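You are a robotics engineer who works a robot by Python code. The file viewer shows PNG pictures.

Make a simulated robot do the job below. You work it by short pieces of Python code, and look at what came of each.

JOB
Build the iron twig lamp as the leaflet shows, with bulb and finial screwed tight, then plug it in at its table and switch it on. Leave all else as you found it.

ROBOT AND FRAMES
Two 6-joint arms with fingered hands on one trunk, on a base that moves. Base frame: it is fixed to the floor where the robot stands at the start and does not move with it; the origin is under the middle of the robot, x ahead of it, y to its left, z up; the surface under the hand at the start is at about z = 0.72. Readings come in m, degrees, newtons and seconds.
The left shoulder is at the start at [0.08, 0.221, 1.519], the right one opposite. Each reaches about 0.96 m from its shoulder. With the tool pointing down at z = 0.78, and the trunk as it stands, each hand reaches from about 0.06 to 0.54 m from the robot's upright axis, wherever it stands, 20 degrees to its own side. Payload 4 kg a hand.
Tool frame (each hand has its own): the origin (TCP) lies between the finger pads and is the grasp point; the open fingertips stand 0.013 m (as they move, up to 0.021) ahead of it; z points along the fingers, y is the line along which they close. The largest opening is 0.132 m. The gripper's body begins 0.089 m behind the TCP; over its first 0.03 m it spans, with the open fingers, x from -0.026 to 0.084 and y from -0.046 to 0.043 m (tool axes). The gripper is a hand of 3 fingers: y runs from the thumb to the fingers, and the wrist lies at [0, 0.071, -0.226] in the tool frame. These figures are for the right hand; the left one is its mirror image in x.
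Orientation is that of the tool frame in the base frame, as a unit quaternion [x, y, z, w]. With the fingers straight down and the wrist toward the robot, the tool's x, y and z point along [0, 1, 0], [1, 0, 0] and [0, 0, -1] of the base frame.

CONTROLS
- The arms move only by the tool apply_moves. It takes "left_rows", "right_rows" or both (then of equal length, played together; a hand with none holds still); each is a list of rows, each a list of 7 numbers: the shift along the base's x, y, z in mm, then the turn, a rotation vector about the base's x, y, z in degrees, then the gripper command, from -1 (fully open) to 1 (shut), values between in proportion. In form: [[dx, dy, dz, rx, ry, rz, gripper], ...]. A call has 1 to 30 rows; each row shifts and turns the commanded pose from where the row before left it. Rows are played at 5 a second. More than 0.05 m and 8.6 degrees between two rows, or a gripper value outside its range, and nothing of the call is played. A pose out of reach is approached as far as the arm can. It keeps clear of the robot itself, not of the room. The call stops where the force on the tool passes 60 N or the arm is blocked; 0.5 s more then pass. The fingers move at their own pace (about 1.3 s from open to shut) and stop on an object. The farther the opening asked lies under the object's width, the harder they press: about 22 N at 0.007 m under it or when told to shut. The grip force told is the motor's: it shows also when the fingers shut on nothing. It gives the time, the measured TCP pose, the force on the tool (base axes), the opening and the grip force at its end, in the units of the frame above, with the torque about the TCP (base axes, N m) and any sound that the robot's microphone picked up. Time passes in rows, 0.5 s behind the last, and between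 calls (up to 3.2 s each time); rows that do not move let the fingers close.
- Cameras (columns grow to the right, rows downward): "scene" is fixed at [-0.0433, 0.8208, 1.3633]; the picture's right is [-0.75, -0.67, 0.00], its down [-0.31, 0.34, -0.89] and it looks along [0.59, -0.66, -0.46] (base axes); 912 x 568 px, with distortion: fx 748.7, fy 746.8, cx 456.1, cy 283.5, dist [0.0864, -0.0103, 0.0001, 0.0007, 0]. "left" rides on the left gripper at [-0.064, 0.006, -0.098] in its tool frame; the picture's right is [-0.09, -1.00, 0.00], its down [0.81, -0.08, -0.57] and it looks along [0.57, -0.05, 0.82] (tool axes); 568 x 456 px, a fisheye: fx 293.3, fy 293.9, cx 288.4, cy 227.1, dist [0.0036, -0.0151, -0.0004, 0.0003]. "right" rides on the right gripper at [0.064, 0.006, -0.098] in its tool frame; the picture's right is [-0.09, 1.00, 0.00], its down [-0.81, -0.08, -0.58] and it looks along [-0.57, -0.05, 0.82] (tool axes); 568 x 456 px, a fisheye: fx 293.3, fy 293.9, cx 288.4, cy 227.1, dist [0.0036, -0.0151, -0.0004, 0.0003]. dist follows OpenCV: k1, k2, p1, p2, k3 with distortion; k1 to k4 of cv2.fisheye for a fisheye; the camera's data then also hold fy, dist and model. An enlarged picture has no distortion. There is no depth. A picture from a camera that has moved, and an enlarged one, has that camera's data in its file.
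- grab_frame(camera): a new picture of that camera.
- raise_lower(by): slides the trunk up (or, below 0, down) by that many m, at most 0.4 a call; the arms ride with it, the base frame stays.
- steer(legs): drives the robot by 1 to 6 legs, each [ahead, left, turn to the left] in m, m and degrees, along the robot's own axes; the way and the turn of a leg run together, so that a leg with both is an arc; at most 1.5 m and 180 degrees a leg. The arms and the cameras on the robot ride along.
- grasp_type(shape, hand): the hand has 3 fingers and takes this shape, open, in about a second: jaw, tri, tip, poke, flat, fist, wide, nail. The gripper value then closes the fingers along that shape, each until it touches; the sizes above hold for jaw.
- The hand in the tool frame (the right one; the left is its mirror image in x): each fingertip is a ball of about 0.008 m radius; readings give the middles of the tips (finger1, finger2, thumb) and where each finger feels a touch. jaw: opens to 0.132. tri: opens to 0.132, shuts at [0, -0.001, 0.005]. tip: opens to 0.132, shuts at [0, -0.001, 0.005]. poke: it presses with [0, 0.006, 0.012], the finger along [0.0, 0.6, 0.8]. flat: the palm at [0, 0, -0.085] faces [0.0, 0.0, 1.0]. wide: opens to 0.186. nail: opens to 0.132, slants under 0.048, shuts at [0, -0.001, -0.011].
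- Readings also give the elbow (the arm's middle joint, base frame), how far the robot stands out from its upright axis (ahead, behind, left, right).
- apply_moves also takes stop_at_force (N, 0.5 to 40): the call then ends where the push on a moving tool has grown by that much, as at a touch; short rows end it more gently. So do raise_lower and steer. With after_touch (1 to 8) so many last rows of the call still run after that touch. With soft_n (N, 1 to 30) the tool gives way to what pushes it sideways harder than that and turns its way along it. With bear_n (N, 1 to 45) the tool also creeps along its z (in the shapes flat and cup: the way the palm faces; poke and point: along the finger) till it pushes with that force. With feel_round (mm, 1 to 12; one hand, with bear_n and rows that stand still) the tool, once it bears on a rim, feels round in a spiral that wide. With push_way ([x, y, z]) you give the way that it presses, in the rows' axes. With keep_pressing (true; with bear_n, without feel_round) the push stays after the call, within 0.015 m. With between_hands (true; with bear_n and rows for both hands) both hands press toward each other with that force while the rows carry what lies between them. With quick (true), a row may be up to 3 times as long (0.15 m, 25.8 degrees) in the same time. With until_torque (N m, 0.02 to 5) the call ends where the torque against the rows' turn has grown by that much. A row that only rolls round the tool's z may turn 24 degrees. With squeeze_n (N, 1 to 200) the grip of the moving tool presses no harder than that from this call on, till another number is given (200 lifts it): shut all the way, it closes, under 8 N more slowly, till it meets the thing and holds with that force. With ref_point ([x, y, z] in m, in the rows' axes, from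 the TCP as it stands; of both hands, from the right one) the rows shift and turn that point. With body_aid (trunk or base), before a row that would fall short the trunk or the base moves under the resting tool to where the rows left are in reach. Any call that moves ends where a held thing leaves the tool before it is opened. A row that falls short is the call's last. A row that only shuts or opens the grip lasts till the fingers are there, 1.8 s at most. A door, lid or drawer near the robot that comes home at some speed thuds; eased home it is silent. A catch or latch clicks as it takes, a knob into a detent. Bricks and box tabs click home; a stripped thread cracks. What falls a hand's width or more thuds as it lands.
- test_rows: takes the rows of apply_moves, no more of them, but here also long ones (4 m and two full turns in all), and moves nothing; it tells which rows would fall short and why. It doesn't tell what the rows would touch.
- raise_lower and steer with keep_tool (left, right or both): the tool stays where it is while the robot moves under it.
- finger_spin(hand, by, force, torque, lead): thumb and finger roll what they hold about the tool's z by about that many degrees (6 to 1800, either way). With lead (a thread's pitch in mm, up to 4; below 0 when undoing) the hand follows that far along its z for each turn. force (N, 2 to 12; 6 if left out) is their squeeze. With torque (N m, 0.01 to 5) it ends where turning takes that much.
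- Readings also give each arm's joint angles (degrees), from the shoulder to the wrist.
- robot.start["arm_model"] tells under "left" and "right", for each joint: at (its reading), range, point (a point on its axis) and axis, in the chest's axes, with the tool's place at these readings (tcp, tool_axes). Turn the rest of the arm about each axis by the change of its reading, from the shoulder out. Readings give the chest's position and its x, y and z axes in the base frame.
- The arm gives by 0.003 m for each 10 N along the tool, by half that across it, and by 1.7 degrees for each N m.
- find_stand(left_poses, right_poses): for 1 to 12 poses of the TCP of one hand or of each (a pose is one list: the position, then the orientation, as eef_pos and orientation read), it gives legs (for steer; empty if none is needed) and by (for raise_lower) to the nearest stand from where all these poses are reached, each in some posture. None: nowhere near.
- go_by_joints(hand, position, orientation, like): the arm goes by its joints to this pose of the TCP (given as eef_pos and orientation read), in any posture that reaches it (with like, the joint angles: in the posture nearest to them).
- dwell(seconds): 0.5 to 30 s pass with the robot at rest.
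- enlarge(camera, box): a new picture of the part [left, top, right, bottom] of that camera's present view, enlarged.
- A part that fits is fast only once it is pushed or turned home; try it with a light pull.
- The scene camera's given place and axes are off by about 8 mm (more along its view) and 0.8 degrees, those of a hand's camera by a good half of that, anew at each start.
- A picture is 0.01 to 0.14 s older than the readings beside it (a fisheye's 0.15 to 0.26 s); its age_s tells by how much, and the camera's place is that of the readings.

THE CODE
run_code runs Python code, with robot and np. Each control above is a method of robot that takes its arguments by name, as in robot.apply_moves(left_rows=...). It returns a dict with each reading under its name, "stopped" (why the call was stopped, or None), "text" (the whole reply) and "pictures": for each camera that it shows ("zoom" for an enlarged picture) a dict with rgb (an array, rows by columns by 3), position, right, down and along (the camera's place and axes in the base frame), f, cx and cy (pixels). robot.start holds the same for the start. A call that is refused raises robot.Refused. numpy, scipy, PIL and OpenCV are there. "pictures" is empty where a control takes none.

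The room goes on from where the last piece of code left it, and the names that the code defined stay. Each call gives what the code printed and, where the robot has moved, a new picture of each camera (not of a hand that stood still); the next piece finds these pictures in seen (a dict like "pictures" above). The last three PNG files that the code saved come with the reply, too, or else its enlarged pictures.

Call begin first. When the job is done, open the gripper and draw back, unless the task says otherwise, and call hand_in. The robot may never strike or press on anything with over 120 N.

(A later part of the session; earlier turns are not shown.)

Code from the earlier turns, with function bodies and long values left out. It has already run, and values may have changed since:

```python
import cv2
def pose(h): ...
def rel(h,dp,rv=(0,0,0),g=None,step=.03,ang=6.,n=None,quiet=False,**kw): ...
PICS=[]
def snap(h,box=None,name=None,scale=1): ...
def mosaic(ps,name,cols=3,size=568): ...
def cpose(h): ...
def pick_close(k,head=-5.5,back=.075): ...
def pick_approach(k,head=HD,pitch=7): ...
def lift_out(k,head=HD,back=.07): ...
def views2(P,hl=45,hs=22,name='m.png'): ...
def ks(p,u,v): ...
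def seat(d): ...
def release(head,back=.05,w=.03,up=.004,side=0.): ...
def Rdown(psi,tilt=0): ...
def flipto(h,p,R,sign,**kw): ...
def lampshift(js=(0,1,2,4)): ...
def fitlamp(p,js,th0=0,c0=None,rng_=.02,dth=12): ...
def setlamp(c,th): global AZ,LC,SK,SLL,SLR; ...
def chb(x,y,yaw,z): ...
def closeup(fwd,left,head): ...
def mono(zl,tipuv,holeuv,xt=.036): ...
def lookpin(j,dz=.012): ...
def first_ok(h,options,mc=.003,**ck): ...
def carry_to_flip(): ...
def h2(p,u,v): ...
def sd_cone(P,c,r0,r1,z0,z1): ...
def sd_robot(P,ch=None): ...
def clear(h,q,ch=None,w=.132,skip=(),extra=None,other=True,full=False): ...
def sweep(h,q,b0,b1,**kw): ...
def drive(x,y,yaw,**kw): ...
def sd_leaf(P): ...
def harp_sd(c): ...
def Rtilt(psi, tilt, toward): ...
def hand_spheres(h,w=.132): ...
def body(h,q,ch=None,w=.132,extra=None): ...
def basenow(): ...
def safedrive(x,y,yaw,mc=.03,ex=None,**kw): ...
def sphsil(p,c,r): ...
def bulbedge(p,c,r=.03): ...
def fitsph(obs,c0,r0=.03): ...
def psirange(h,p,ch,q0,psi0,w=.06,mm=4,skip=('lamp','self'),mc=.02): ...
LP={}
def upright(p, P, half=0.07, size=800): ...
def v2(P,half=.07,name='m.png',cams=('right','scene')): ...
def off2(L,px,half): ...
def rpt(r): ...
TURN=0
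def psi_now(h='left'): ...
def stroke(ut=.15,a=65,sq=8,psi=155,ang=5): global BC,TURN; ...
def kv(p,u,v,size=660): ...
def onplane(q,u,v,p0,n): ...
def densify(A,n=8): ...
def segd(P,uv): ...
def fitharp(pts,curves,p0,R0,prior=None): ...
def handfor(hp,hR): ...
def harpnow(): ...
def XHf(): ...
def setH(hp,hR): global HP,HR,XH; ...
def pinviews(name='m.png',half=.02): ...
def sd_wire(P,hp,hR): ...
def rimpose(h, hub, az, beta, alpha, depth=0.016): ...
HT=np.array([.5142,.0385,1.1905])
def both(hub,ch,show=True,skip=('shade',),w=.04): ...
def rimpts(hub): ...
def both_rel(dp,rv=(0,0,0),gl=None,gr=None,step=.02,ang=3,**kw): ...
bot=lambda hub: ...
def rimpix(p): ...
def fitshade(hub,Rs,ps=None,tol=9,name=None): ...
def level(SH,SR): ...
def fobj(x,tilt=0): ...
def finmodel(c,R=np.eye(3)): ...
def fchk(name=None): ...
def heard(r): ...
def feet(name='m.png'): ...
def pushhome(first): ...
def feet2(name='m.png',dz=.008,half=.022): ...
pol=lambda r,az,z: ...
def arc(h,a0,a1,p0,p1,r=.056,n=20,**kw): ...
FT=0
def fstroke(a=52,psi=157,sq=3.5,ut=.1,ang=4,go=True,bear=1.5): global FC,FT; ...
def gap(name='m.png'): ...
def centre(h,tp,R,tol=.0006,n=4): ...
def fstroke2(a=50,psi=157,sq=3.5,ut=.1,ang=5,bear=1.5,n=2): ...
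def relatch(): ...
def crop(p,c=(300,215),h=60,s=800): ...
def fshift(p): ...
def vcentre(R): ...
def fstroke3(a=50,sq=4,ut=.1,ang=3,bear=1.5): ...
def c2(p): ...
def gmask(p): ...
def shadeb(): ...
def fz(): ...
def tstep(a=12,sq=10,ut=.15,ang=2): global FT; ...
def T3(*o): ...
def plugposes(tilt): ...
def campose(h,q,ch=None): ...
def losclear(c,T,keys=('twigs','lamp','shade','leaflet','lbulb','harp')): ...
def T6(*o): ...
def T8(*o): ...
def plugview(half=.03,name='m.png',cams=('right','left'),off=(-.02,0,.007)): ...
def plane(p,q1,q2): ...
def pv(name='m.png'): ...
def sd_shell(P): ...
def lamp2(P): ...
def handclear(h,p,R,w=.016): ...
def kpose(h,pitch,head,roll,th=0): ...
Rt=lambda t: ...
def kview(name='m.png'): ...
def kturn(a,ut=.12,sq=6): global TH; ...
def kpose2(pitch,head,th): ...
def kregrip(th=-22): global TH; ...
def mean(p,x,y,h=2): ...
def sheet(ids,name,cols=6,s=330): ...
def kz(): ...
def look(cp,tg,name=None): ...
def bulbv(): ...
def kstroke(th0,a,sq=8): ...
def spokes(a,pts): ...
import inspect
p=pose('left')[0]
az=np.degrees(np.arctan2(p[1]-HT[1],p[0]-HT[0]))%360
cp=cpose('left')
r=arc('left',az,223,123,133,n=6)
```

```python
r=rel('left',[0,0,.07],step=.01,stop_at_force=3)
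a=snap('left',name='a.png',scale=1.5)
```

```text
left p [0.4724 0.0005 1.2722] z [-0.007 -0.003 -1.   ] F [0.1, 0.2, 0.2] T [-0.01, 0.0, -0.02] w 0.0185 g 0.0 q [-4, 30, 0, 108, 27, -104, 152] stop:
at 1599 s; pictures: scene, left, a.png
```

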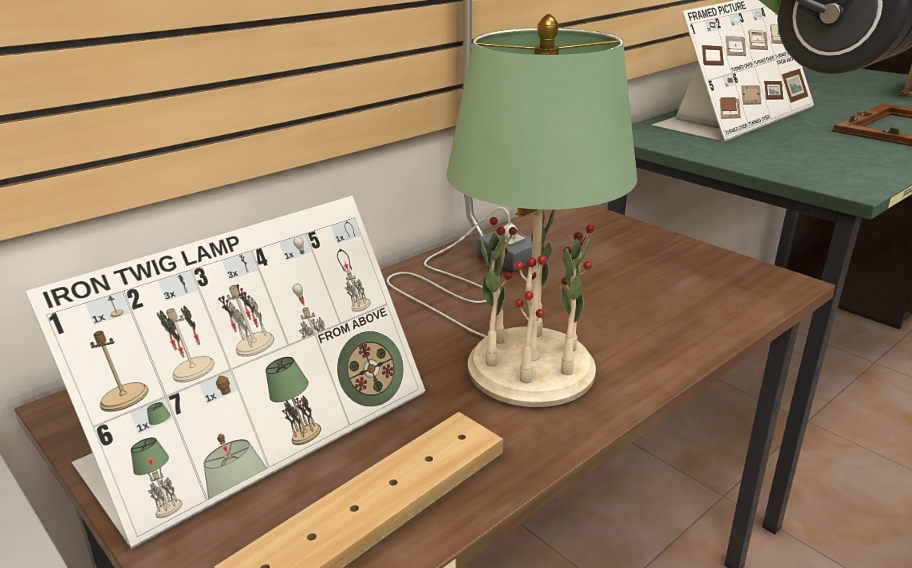

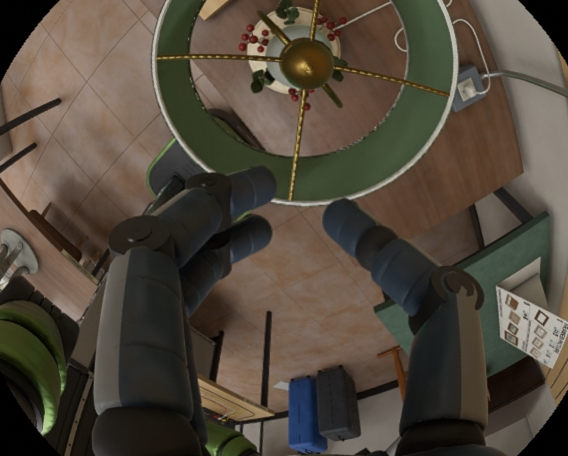

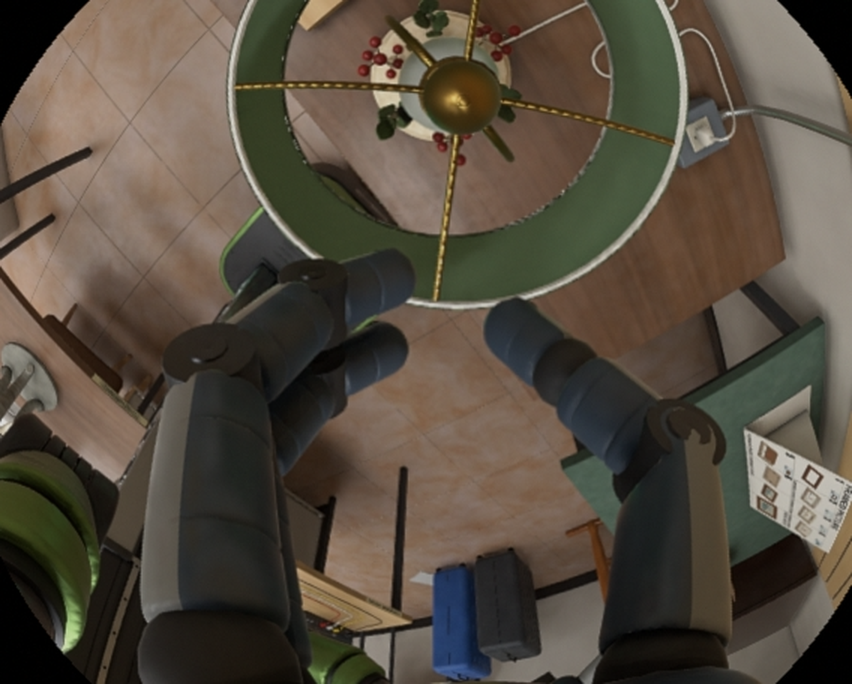

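```python
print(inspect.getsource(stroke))
for i,p in enumerate(PICS):
    st=p['st']
    if i%6==0: print(i,p['cam'],st.get('clock'),p['rgb'].shape[:2],st.get('left_eef_pos'),st.get('left_width'),st.get('right_eef_pos'),st.get('right_width'))
```

```text
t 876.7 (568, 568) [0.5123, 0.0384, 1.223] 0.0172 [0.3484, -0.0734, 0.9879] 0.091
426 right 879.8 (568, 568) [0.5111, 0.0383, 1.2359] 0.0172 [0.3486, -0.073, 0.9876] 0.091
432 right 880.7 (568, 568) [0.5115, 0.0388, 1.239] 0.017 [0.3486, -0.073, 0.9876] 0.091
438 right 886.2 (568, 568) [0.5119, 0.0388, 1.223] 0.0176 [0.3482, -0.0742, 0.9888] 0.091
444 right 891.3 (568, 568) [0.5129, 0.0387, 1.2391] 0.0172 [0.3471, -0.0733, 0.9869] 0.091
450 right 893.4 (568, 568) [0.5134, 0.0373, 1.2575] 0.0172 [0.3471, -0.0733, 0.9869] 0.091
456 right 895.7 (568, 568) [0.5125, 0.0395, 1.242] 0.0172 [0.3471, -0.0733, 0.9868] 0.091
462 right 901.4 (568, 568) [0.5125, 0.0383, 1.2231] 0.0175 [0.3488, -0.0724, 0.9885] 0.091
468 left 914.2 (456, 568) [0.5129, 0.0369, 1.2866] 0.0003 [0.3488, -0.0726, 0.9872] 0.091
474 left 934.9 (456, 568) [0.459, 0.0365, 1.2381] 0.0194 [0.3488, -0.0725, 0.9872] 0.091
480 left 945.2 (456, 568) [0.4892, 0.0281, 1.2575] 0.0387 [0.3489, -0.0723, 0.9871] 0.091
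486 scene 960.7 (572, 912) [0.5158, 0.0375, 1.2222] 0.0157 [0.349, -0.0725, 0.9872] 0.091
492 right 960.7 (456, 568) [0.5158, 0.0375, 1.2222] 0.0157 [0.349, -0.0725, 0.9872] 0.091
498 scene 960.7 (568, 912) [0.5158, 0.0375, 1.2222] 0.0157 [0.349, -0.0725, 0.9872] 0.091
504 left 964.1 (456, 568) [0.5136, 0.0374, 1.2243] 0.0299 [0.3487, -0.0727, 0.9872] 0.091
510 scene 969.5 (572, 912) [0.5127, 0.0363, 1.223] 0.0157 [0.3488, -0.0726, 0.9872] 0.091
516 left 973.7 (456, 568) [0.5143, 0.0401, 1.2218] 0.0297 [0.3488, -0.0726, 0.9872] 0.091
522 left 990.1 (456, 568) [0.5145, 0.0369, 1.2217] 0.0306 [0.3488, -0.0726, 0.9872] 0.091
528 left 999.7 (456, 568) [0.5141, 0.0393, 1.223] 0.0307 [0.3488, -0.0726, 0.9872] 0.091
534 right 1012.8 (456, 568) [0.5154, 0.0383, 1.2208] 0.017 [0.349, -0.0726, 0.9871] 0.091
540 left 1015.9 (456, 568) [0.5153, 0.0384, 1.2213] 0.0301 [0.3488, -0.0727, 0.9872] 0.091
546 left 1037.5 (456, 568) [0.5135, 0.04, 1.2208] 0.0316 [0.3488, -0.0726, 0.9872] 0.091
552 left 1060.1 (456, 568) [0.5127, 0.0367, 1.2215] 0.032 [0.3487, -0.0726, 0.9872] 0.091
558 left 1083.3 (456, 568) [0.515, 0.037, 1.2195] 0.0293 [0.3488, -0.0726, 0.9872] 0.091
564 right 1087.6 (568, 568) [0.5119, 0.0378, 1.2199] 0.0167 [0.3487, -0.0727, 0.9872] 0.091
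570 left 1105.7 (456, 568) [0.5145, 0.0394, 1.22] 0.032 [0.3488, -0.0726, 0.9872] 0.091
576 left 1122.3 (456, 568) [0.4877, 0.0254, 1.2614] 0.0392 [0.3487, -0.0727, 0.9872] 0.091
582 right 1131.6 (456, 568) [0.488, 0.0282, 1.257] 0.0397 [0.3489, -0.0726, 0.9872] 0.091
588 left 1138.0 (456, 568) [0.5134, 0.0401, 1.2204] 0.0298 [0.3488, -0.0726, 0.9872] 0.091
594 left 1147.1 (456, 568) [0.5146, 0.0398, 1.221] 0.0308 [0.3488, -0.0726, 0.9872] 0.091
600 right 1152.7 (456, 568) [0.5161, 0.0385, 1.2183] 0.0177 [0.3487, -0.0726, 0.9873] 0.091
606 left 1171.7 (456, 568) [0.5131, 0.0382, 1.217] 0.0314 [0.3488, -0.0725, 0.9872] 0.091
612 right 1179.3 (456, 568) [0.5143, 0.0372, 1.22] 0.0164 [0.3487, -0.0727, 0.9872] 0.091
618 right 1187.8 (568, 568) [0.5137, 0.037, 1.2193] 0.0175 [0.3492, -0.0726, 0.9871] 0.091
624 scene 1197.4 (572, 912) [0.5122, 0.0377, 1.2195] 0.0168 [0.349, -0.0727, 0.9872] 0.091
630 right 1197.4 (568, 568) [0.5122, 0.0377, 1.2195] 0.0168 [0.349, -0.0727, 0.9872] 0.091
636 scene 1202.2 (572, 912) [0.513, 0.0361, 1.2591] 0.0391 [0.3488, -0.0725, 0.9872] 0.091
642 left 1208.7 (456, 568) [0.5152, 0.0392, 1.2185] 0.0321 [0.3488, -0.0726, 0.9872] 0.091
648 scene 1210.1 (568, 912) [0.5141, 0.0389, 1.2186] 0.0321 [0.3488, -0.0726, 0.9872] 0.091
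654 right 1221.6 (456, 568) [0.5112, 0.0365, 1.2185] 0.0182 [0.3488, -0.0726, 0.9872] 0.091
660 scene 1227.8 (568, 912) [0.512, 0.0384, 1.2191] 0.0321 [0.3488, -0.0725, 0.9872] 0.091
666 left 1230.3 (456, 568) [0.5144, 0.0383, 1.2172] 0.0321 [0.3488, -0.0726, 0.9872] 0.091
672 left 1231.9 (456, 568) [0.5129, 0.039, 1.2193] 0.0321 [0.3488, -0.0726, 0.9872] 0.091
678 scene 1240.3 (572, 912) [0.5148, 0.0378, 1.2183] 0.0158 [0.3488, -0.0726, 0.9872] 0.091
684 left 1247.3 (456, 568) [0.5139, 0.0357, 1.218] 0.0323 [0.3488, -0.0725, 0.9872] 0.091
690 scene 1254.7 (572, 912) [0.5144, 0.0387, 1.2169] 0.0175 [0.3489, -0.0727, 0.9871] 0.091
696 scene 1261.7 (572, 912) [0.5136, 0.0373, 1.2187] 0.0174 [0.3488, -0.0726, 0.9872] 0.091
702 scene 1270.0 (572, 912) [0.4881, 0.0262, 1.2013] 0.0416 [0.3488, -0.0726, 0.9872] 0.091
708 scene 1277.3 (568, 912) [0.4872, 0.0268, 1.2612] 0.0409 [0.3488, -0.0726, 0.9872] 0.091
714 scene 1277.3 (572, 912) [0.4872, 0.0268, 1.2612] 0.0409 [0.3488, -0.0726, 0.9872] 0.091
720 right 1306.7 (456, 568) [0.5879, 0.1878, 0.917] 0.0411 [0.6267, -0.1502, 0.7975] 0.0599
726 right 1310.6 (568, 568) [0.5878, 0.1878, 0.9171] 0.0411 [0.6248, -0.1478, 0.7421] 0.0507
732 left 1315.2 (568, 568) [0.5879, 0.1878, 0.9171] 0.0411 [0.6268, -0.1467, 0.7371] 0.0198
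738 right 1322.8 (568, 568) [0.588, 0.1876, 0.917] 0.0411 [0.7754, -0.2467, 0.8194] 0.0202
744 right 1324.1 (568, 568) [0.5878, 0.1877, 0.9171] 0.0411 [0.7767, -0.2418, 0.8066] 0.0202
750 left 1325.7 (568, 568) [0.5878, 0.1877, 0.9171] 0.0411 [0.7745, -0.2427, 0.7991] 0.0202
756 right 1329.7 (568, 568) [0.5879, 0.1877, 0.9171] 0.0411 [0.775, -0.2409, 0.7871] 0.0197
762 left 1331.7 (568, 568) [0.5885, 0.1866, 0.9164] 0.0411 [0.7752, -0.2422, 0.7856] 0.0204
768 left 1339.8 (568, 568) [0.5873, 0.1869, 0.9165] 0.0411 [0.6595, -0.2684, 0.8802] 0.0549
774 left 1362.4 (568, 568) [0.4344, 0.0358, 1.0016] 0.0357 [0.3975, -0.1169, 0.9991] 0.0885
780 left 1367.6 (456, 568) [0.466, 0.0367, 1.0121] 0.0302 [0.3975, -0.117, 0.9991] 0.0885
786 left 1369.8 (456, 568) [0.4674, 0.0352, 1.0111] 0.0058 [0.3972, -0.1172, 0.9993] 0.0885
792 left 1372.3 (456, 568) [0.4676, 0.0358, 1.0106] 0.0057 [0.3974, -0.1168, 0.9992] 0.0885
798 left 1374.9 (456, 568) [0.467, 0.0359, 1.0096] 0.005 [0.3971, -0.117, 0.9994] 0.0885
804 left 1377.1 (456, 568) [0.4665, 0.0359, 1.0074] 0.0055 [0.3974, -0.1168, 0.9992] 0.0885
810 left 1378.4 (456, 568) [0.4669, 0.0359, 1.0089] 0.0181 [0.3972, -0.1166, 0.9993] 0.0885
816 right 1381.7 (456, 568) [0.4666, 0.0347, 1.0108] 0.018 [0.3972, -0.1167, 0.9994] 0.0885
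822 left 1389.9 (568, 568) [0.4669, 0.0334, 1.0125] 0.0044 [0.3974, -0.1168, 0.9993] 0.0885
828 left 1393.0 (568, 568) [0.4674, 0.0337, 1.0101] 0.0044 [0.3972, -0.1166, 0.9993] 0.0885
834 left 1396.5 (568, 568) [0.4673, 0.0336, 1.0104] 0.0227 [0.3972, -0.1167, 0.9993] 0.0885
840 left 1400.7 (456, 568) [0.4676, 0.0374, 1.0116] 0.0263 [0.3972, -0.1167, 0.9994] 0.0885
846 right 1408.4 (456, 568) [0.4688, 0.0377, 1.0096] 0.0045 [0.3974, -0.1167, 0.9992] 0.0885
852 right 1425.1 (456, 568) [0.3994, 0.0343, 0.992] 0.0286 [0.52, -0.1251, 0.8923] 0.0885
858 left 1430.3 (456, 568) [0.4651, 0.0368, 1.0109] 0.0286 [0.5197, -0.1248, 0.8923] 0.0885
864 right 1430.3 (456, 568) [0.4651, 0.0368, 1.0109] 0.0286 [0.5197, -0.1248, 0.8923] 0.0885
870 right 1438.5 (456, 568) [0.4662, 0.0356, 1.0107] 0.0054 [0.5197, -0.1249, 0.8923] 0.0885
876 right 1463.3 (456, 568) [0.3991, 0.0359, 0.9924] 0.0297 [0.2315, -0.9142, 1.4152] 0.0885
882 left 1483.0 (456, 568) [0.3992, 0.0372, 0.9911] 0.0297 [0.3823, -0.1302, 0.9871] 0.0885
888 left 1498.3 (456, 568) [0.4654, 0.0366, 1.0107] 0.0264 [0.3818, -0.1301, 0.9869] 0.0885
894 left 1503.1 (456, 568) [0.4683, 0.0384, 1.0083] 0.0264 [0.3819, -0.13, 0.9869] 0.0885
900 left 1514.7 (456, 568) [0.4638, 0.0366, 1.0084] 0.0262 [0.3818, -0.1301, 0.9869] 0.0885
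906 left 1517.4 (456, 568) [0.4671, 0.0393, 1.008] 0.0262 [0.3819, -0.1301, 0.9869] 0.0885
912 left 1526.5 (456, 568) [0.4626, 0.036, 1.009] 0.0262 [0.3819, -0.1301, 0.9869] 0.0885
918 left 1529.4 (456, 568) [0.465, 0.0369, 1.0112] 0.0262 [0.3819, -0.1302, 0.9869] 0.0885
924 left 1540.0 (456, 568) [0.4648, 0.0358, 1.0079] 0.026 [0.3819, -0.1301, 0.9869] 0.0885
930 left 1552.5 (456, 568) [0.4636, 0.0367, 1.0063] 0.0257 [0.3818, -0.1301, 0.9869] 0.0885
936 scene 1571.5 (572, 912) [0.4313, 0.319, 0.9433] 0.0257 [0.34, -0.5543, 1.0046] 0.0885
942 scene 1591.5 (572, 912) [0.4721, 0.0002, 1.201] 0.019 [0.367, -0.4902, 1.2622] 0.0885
at 1599 s; pictures: none, as the robot has not moved
```

```python
ids=[i for i in range(212,250) if PICS[i]['cam']=='right' and PICS[i]['rgb'].shape[0]==568]
print([(i,PICS[i]['st']['clock']) for i in ids])
ims=[]
for i in ids:
    im=PICS[i]['rgb'].copy();cv2.putText(im,f"{i} t={PICS[i]['st']['clock']}",(5,25),cv2.FONT_HERSHEY_SIMPLEX,.8,(255,0,0),2);ims.append(im)
mosaic(ims[:8],'a.png',4,450)
mosaic(ims[8:],'b.png',4,450)
```

```text
[(213, 493.2), (216, 494.3), (219, 497.4), (222, 499.6), (226, 546.2), (233, 578.9), (237, 587.3), (241, 597.6), (244, 603.5), (247, 603.5), (248, 603.5), (249, 603.5)]
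at 1599 s; pictures: a.png, b.png
```

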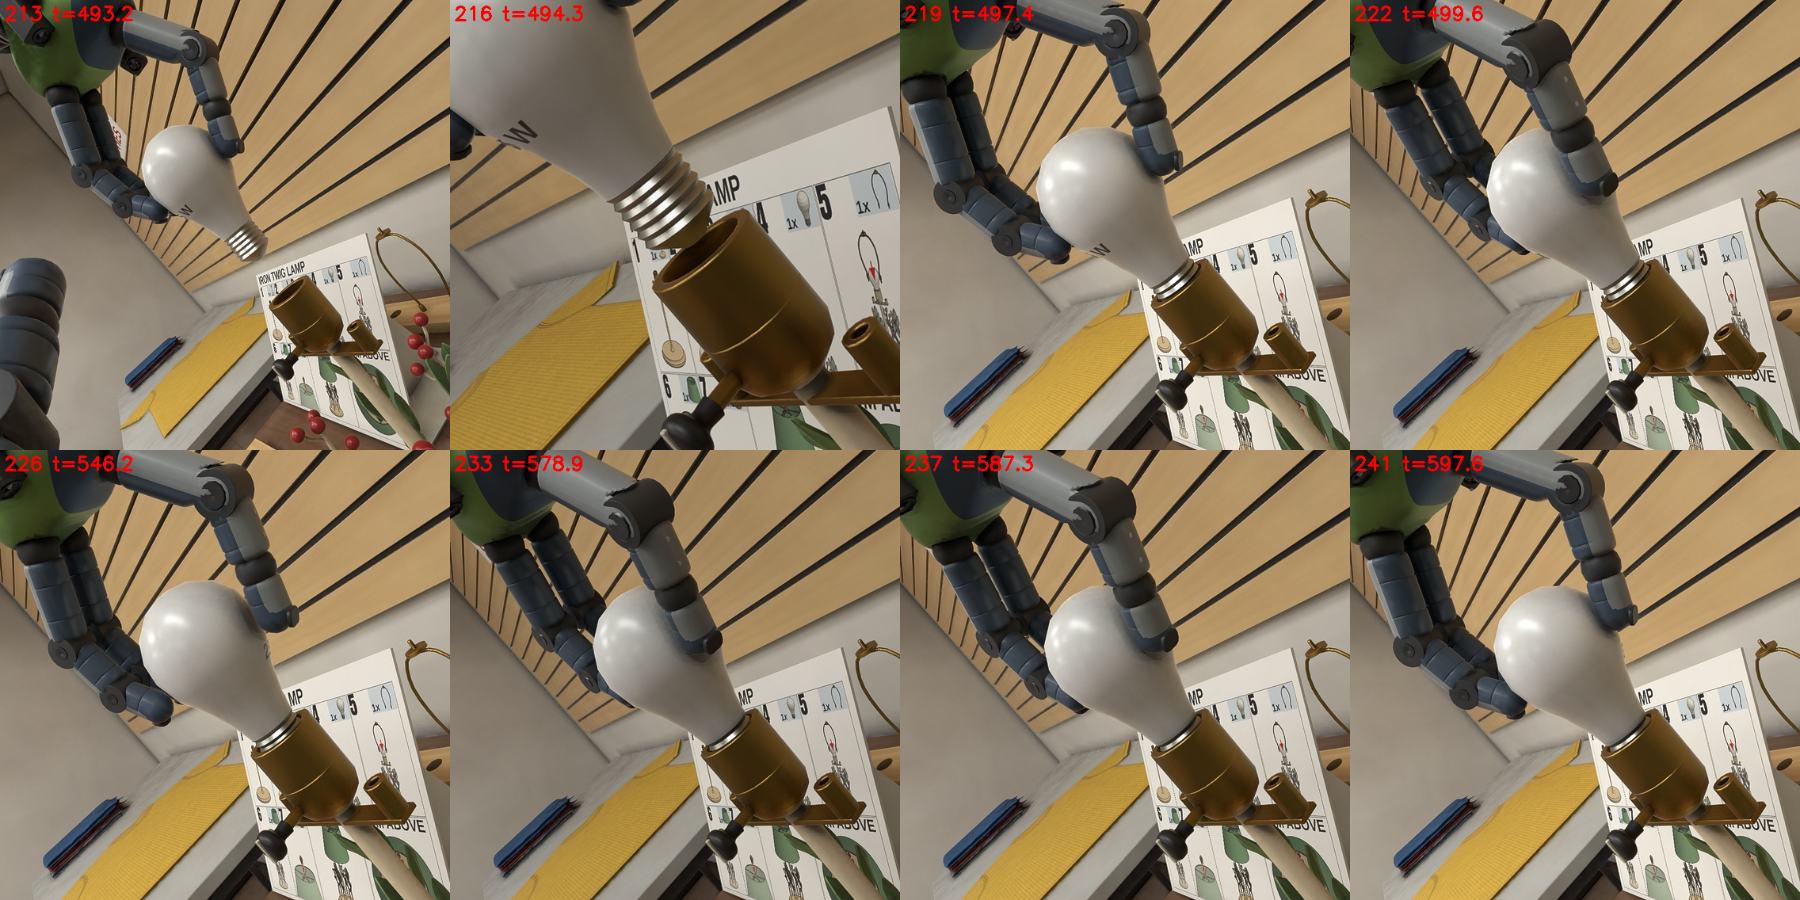

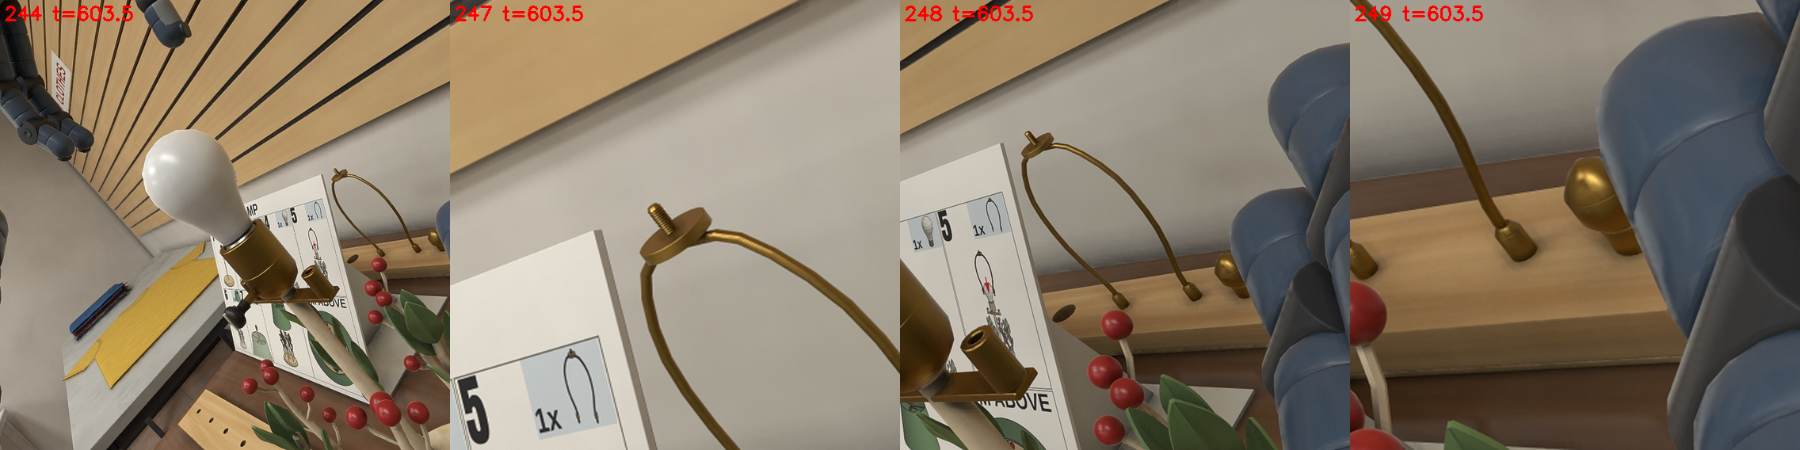

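```python
print('TURN',TURN,'FT',FT)
ids=[i for i in range(223,247) if PICS[i]['cam']!='right']
ims=[]
for i in ids:
    st=PICS[i]['st']
    print(i,PICS[i]['cam'],st['clock'],st['left_torque'],st['left_grasp_force'],st['left_joint angles'][-1],st.get('stopped'),st.get('heard'))
    im=cv2.resize(PICS[i]['rgb'],(568,456));cv2.putText(im,f"{i} t={PICS[i]['st']['clock']}",(5,25),cv2.FONT_HERSHEY_SIMPLEX,.8,(255,0,0),2);ims.append(im)
mosaic(ims,'a.png',4,450)
```

```text
TURN 314.6005198452891 FT 1525.185812882058
223 scene 499.6 [-0.02, -0.01, 0.03] 8.5 109.6 None snap
224 left 500.9 [-0.02, -0.02, 0.01] 0.0 109.5 None snap
227 scene 546.2 [-0.01, 0.0, 0.0] 0.1 126.1 None snap
228 left 546.8 [-0.01, -0.03, 0.02] 0.1 126.1 None snap
229 left 554.6 [-0.04, 0.04, 0.01] 0.1 107.1 None snap
230 left 563.1 [-0.01, 0.01, 0.02] 0.1 107.0 None snap
231 left 571.8 [-0.01, -0.01, 0.0] 0.0 107.0 None snap
234 scene 578.9 [0.02, 0.01, 0.01] 8.0 106.8 None snap
235 left 580.2 [0.0, 0.01, -0.02] 0.0 106.8 None snap
238 scene 587.3 [0.01, 0.01, 0.11] 8.4 111.0 None snap
239 left 588.8 [0.04, 0.0, 0.01] 0.1 111.0 None snap
242 scene 597.6 [0.08, 0.05, 0.29] 11.7 132.3 None snap
245 scene 603.5 [-0.02, 0.01, -0.01] 0.1 138.9 None snap
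at 1599 s; pictures: a.png
```

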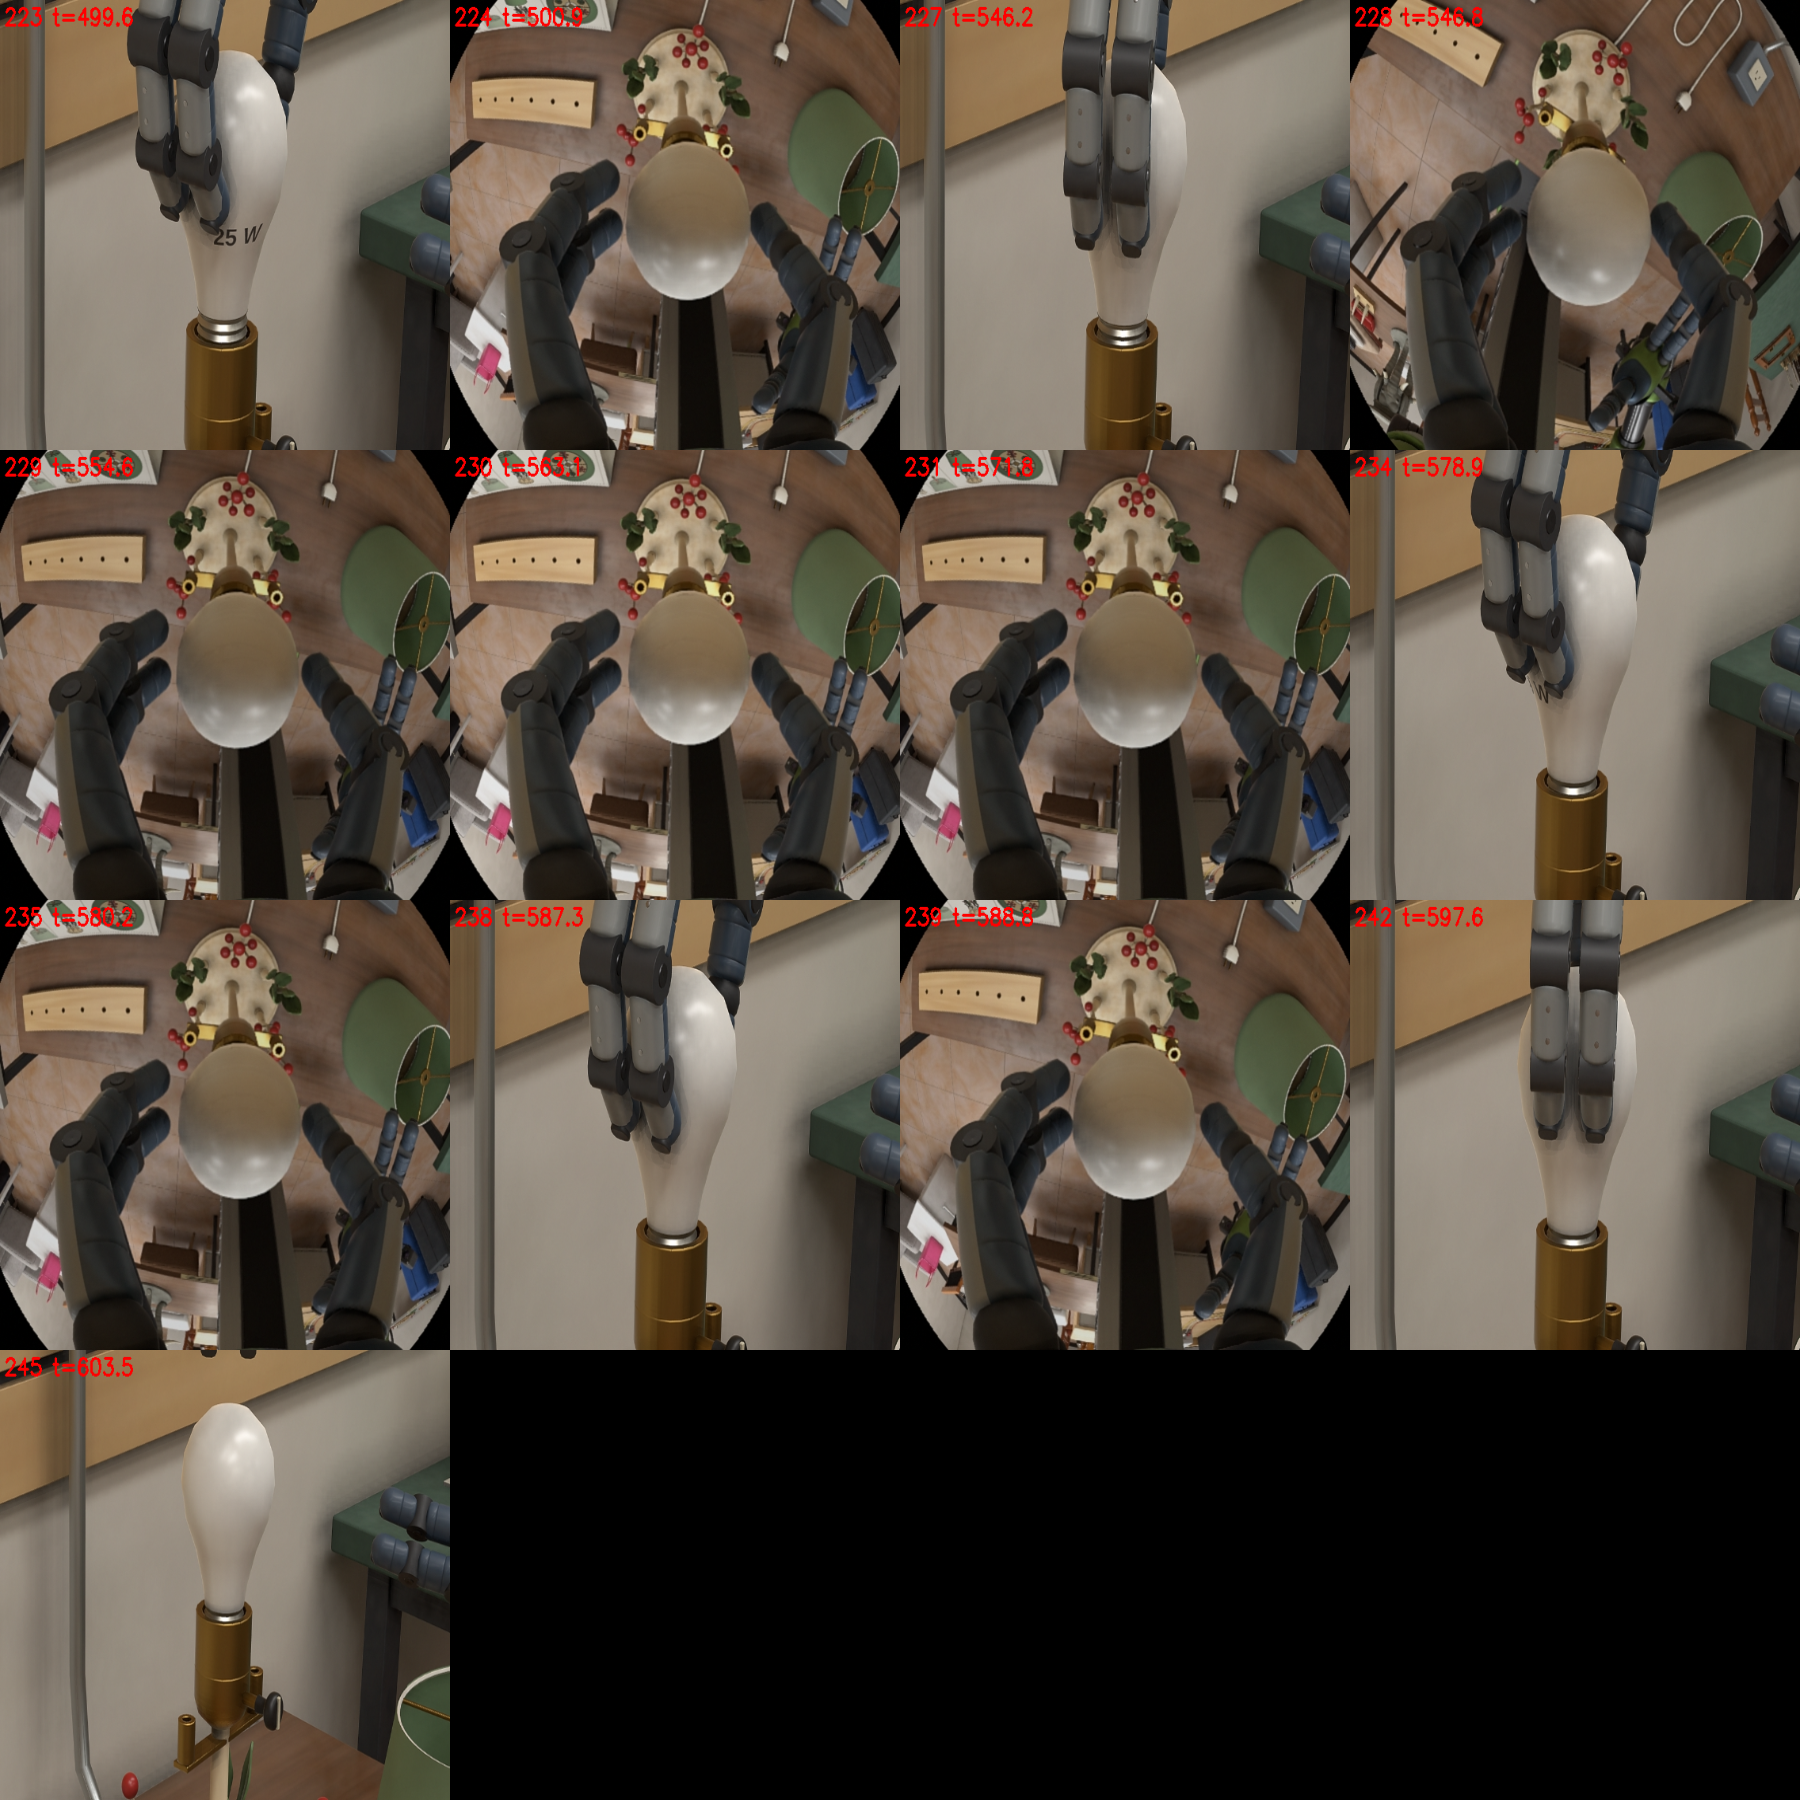

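```python
ims=[]
for i in range(718,772):
    p=PICS[i];st=p['st']
    print(i,p['cam'],st['clock'],p['rgb'].shape[:2],st['right_eef_pos'],st['right_contact_force'],st.get('heard'))
ids=[i for i in range(736,772) if PICS[i]['rgb'].shape[0]==568 and PICS[i]['cam']!='scene']
for i in ids:
    im=PICS[i]['rgb'].copy();cv2.putText(im,f"{i} t={PICS[i]['st']['clock']}",(5,25),cv2.FONT_HERSHEY_SIMPLEX,.8,(255,0,0),2);ims.append(im)
mosaic(ims[-16:],'a.png',4,450)
```

```text
718 left 1302.5 (568, 568) [0.7622, -0.2425, 0.8184] [-0.9, 1.1, -0.6] snap
719 scene 1302.5 (572, 912) [0.7622, -0.2425, 0.8184] [-0.9, 1.1, -0.6] snap
720 right 1306.7 (456, 568) [0.6267, -0.1502, 0.7975] [0.5, 0.4, 0.4] snap
721 right 1306.7 (568, 568) [0.6267, -0.1502, 0.7975] [0.5, 0.4, 0.4] snap
722 left 1306.7 (456, 568) [0.6267, -0.1502, 0.7975] [0.5, 0.4, 0.4] snap
723 left 1306.7 (568, 568) [0.6267, -0.1502, 0.7975] [0.5, 0.4, 0.4] snap
724 right 1309.5 (456, 568) [0.6257, -0.1475, 0.7563] [-0.5, 0.5, -0.9] snap
725 right 1310.6 (456, 568) [0.6248, -0.1478, 0.7421] [-0.5, 1.0, 0.7] snap
726 right 1310.6 (568, 568) [0.6248, -0.1478, 0.7421] [-0.5, 1.0, 0.7] snap
727 left 1310.6 (456, 568) [0.6248, -0.1478, 0.7421] [-0.5, 1.0, 0.7] snap
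728 left 1310.6 (568, 568) [0.6248, -0.1478, 0.7421] [-0.5, 1.0, 0.7] snap
729 right 1315.2 (456, 568) [0.6268, -0.1467, 0.7371] [-0.2, 0.7, -0.4] snap
730 right 1315.2 (568, 568) [0.6268, -0.1467, 0.7371] [-0.2, 0.7, -0.4] snap
731 left 1315.2 (456, 568) [0.6268, -0.1467, 0.7371] [-0.2, 0.7, -0.4] snap
732 left 1315.2 (568, 568) [0.6268, -0.1467, 0.7371] [-0.2, 0.7, -0.4] snap
733 right 1317.5 (456, 568) [0.6267, -0.1469, 0.7763] [-1.2, -0.6, -0.7] snap
734 right 1317.5 (568, 568) [0.6267, -0.1469, 0.7763] [-1.2, -0.6, -0.7] snap
735 left 1317.5 (456, 568) [0.6267, -0.1469, 0.7763] [-1.2, -0.6, -0.7] snap
736 left 1317.5 (568, 568) [0.6267, -0.1469, 0.7763] [-1.2, -0.6, -0.7] snap
737 right 1322.8 (456, 568) [0.7754, -0.2467, 0.8194] [-0.7, 0.5, -0.6] snap
738 right 1322.8 (568, 568) [0.7754, -0.2467, 0.8194] [-0.7, 0.5, -0.6] snap
739 left 1322.8 (456, 568) [0.7754, -0.2467, 0.8194] [-0.7, 0.5, -0.6] snap
740 left 1322.8 (568, 568) [0.7754, -0.2467, 0.8194] [-0.7, 0.5, -0.6] snap
741 right 1322.8 (456, 568) [0.7754, -0.2467, 0.8194] [-0.7, 0.5, -0.6] snap
742 right 1322.8 (456, 568) [0.7754, -0.2467, 0.8194] [-0.7, 0.5, -0.6] snap
743 right 1324.1 (456, 568) [0.7767, -0.2418, 0.8066] [-0.5, 0.6, -0.5] snap
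744 right 1324.1 (568, 568) [0.7767, -0.2418, 0.8066] [-0.5, 0.6, -0.5] snap
745 left 1324.1 (456, 568) [0.7767, -0.2418, 0.8066] [-0.5, 0.6, -0.5] snap
746 left 1324.1 (568, 568) [0.7767, -0.2418, 0.8066] [-0.5, 0.6, -0.5] snap
747 right 1325.7 (456, 568) [0.7745, -0.2427, 0.7991] [-0.7, -0.6, -0.2] snap
748 right 1325.7 (568, 568) [0.7745, -0.2427, 0.7991] [-0.7, -0.6, -0.2] snap
749 left 1325.7 (456, 568) [0.7745, -0.2427, 0.7991] [-0.7, -0.6, -0.2] snap
750 left 1325.7 (568, 568) [0.7745, -0.2427, 0.7991] [-0.7, -0.6, -0.2] snap
751 right 1327.1 (456, 568) [0.7746, -0.2431, 0.7967] [-0.3, -0.1, -0.5] snap
752 right 1327.1 (568, 568) [0.7746, -0.2431, 0.7967] [-0.3, -0.1, -0.5] snap
753 left 1327.1 (456, 568) [0.7746, -0.2431, 0.7967] [-0.3, -0.1, -0.5] snap
754 left 1327.1 (568, 568) [0.7746, -0.2431, 0.7967] [-0.3, -0.1, -0.5] snap
755 right 1329.7 (456, 568) [0.775, -0.2409, 0.7871] [-0.5, -1.1, 0.0] snap
756 right 1329.7 (568, 568) [0.775, -0.2409, 0.7871] [-0.5, -1.1, 0.0] snap
757 left 1329.7 (456, 568) [0.775, -0.2409, 0.7871] [-0.5, -1.1, 0.0] snap
758 left 1329.7 (568, 568) [0.775, -0.2409, 0.7871] [-0.5, -1.1, 0.0] snap
759 right 1331.7 (456, 568) [0.7752, -0.2422, 0.7856] [-2.8, -0.6, 11.0] snap
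760 right 1331.7 (568, 568) [0.7752, -0.2422, 0.7856] [-2.8, -0.6, 11.0] snap
761 left 1331.7 (456, 568) [0.7752, -0.2422, 0.7856] [-2.8, -0.6, 11.0] snap
762 left 1331.7 (568, 568) [0.7752, -0.2422, 0.7856] [-2.8, -0.6, 11.0] snap
763 right 1338.1 (456, 568) [0.7257, -0.2375, 0.7949] [0.1, 0.6, -0.6] snap
764 right 1338.1 (568, 568) [0.7257, -0.2375, 0.7949] [0.1, 0.6, -0.6] snap
765 left 1338.1 (456, 568) [0.7257, -0.2375, 0.7949] [0.1, 0.6, -0.6] snap
766 left 1338.1 (568, 568) [0.7257, -0.2375, 0.7949] [0.1, 0.6, -0.6] snap
767 left 1339.8 (456, 568) [0.6595, -0.2684, 0.8802] [0.7, 0.9, 0.6] snap
768 left 1339.8 (568, 568) [0.6595, -0.2684, 0.8802] [0.7, 0.9, 0.6] snap
769 left 1339.8 (456, 568) [0.6595, -0.2684, 0.8802] [0.7, 0.9, 0.6] snap
770 left 1339.8 (568, 568) [0.6595, -0.2684, 0.8802] [0.7, 0.9, 0.6] snap
771 left 1352.1 (456, 568) [0.3364, -0.5534, 1.0022] [0.0, 0.0, -0.1] snap
at 1599 s; pictures: a.png
```

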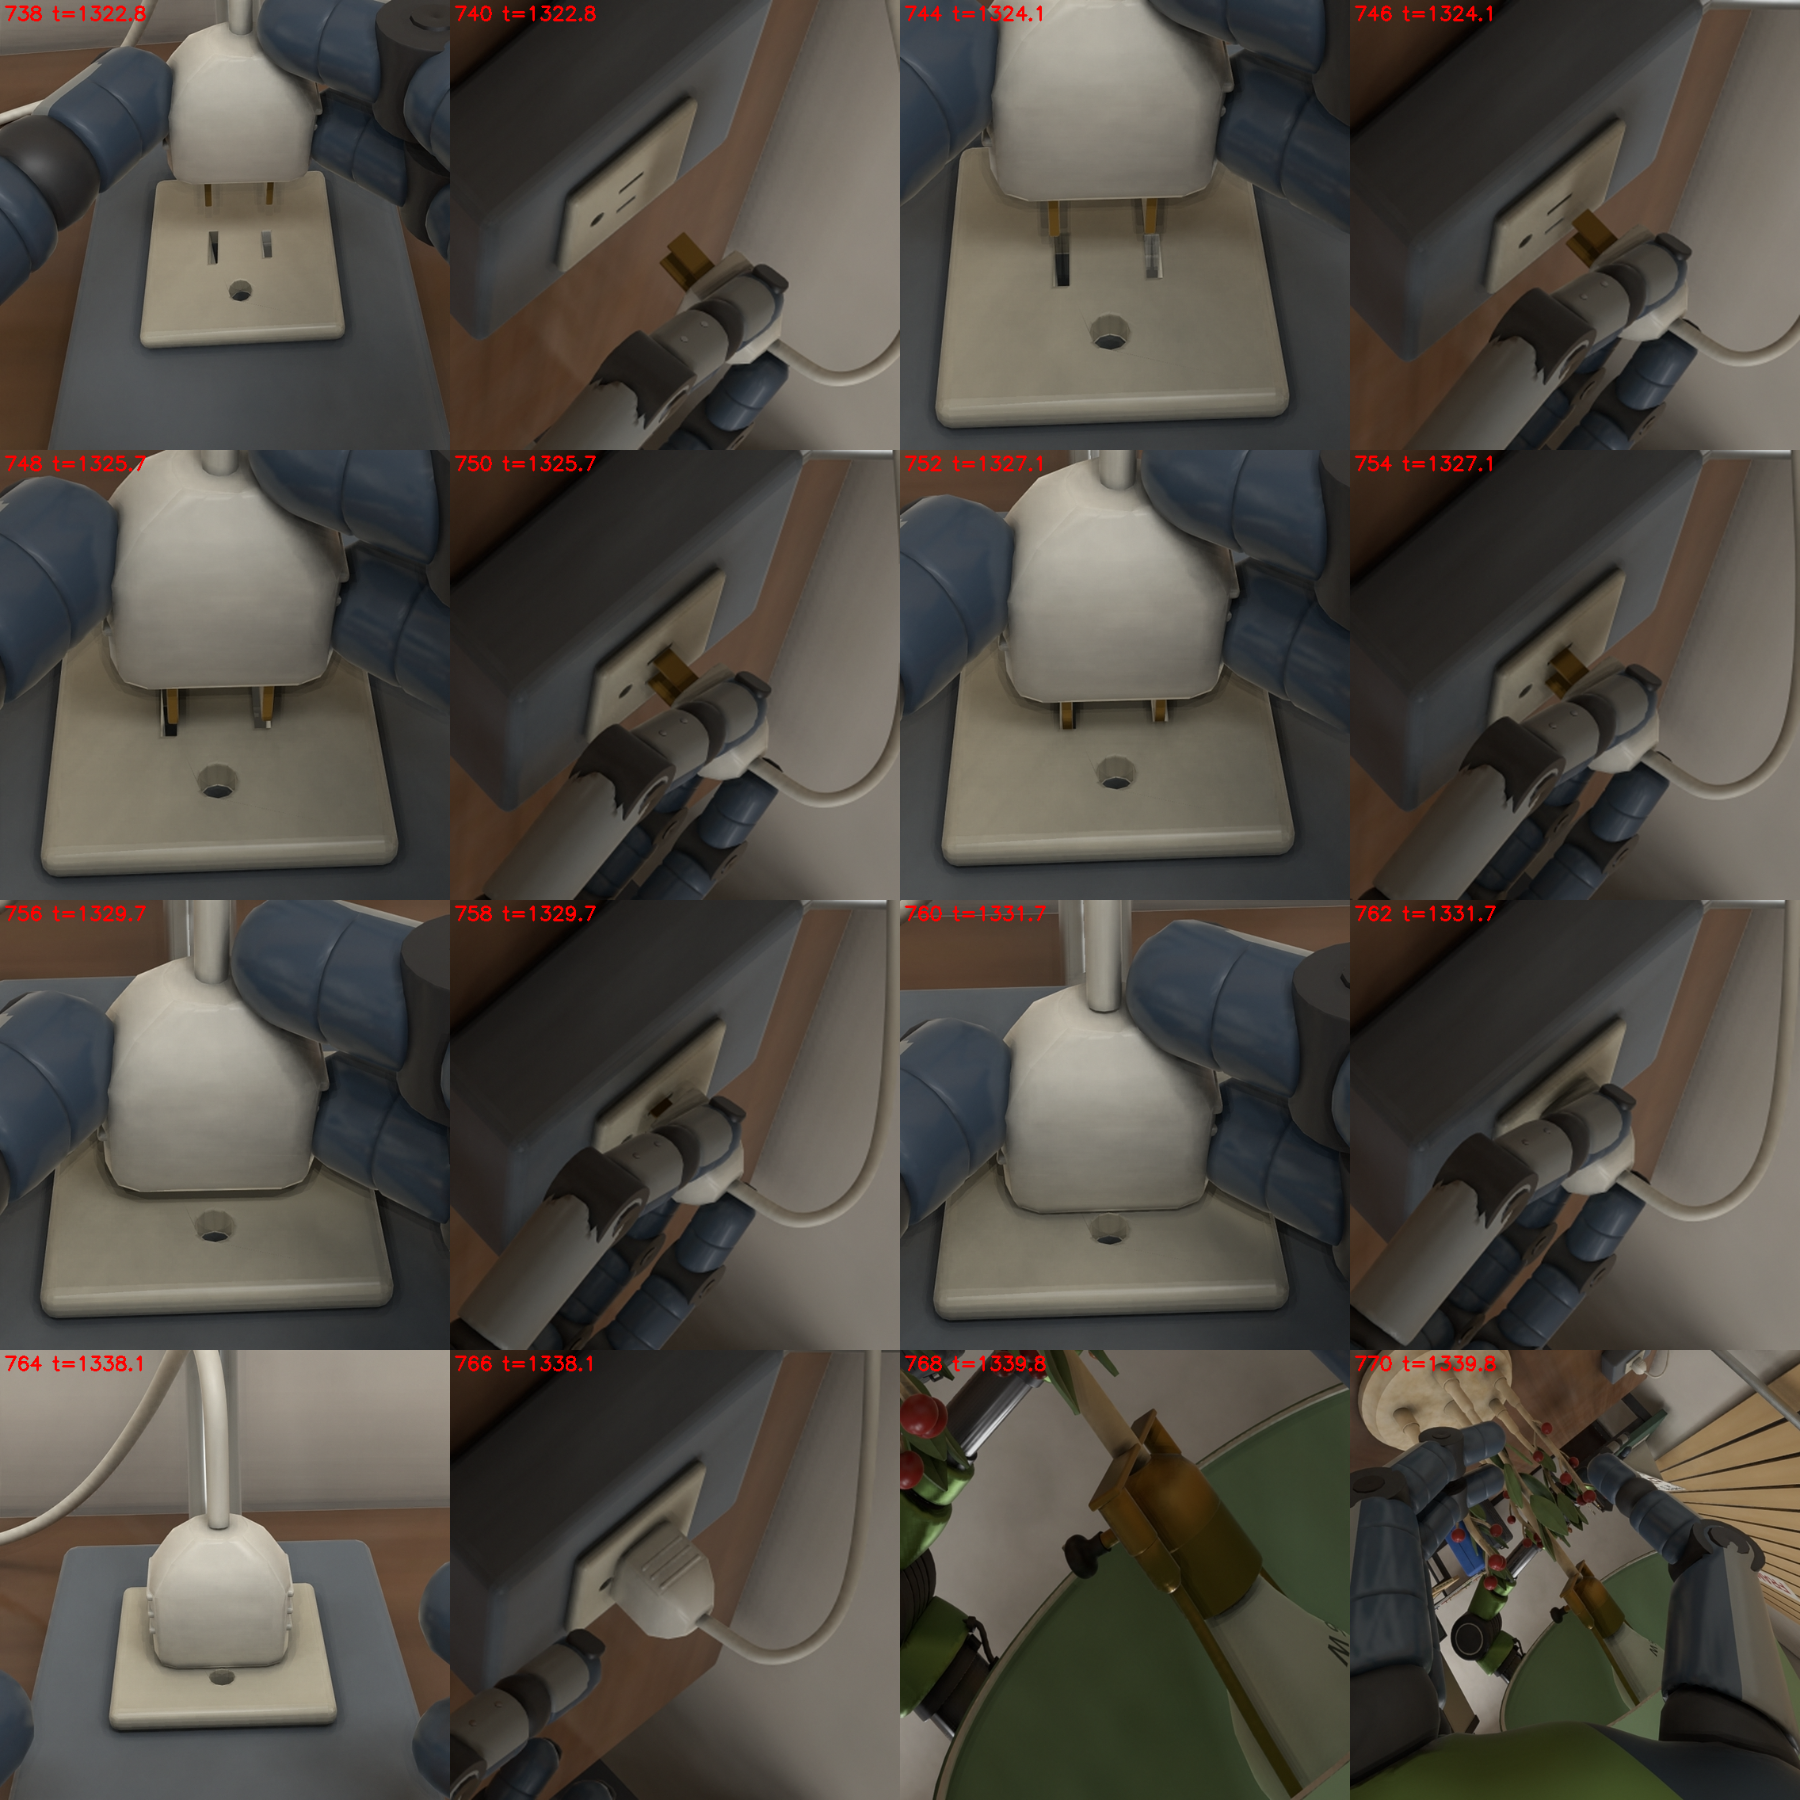

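```python
z1=snap('scene',[325,235,385,300],name='a.png')
z2=snap('scene',[125,425,195,505],name='b.png')
z3=snap('scene',[275,270,335,335],name='c.png')
print([k for k in LP] if isinstance(LP,dict) else type(LP[0]))
```

```text
[(0.4, -0.13, 1.1), (0.44, -0.17, 1.1), (0.38, -0.12, 1.06), (0.46, -0.18, 1.12), (0.38, -0.19, 1.1), (0.36, -0.16, 1.1), (0.42, -0.21, 1.1), (0.36, -0.16, 1.06), (0.38, -0.17, 1.05), (0.34, -0.13, 1.06), (0.32, -0.1, 1.09), (0.33, -0.12, 1.09), (0.38, -0.16, 1.27), (0.36, -0.14, 1.29), (0.4, -0.19, 1.28), (0.33, -0.12, 0.99), (0.34, -0.15, 0.99), (0.31, -0.12, 1.0), (0.31, -0.14, 0.98), (0.3, -0.15, 1.02), (0.28, -0.13, 1.02), (0.32, -0.19, 1.02), (0.26, -0.14, 1.02)]
at 1599 s; pictures: a.png, b.png, c.png
```

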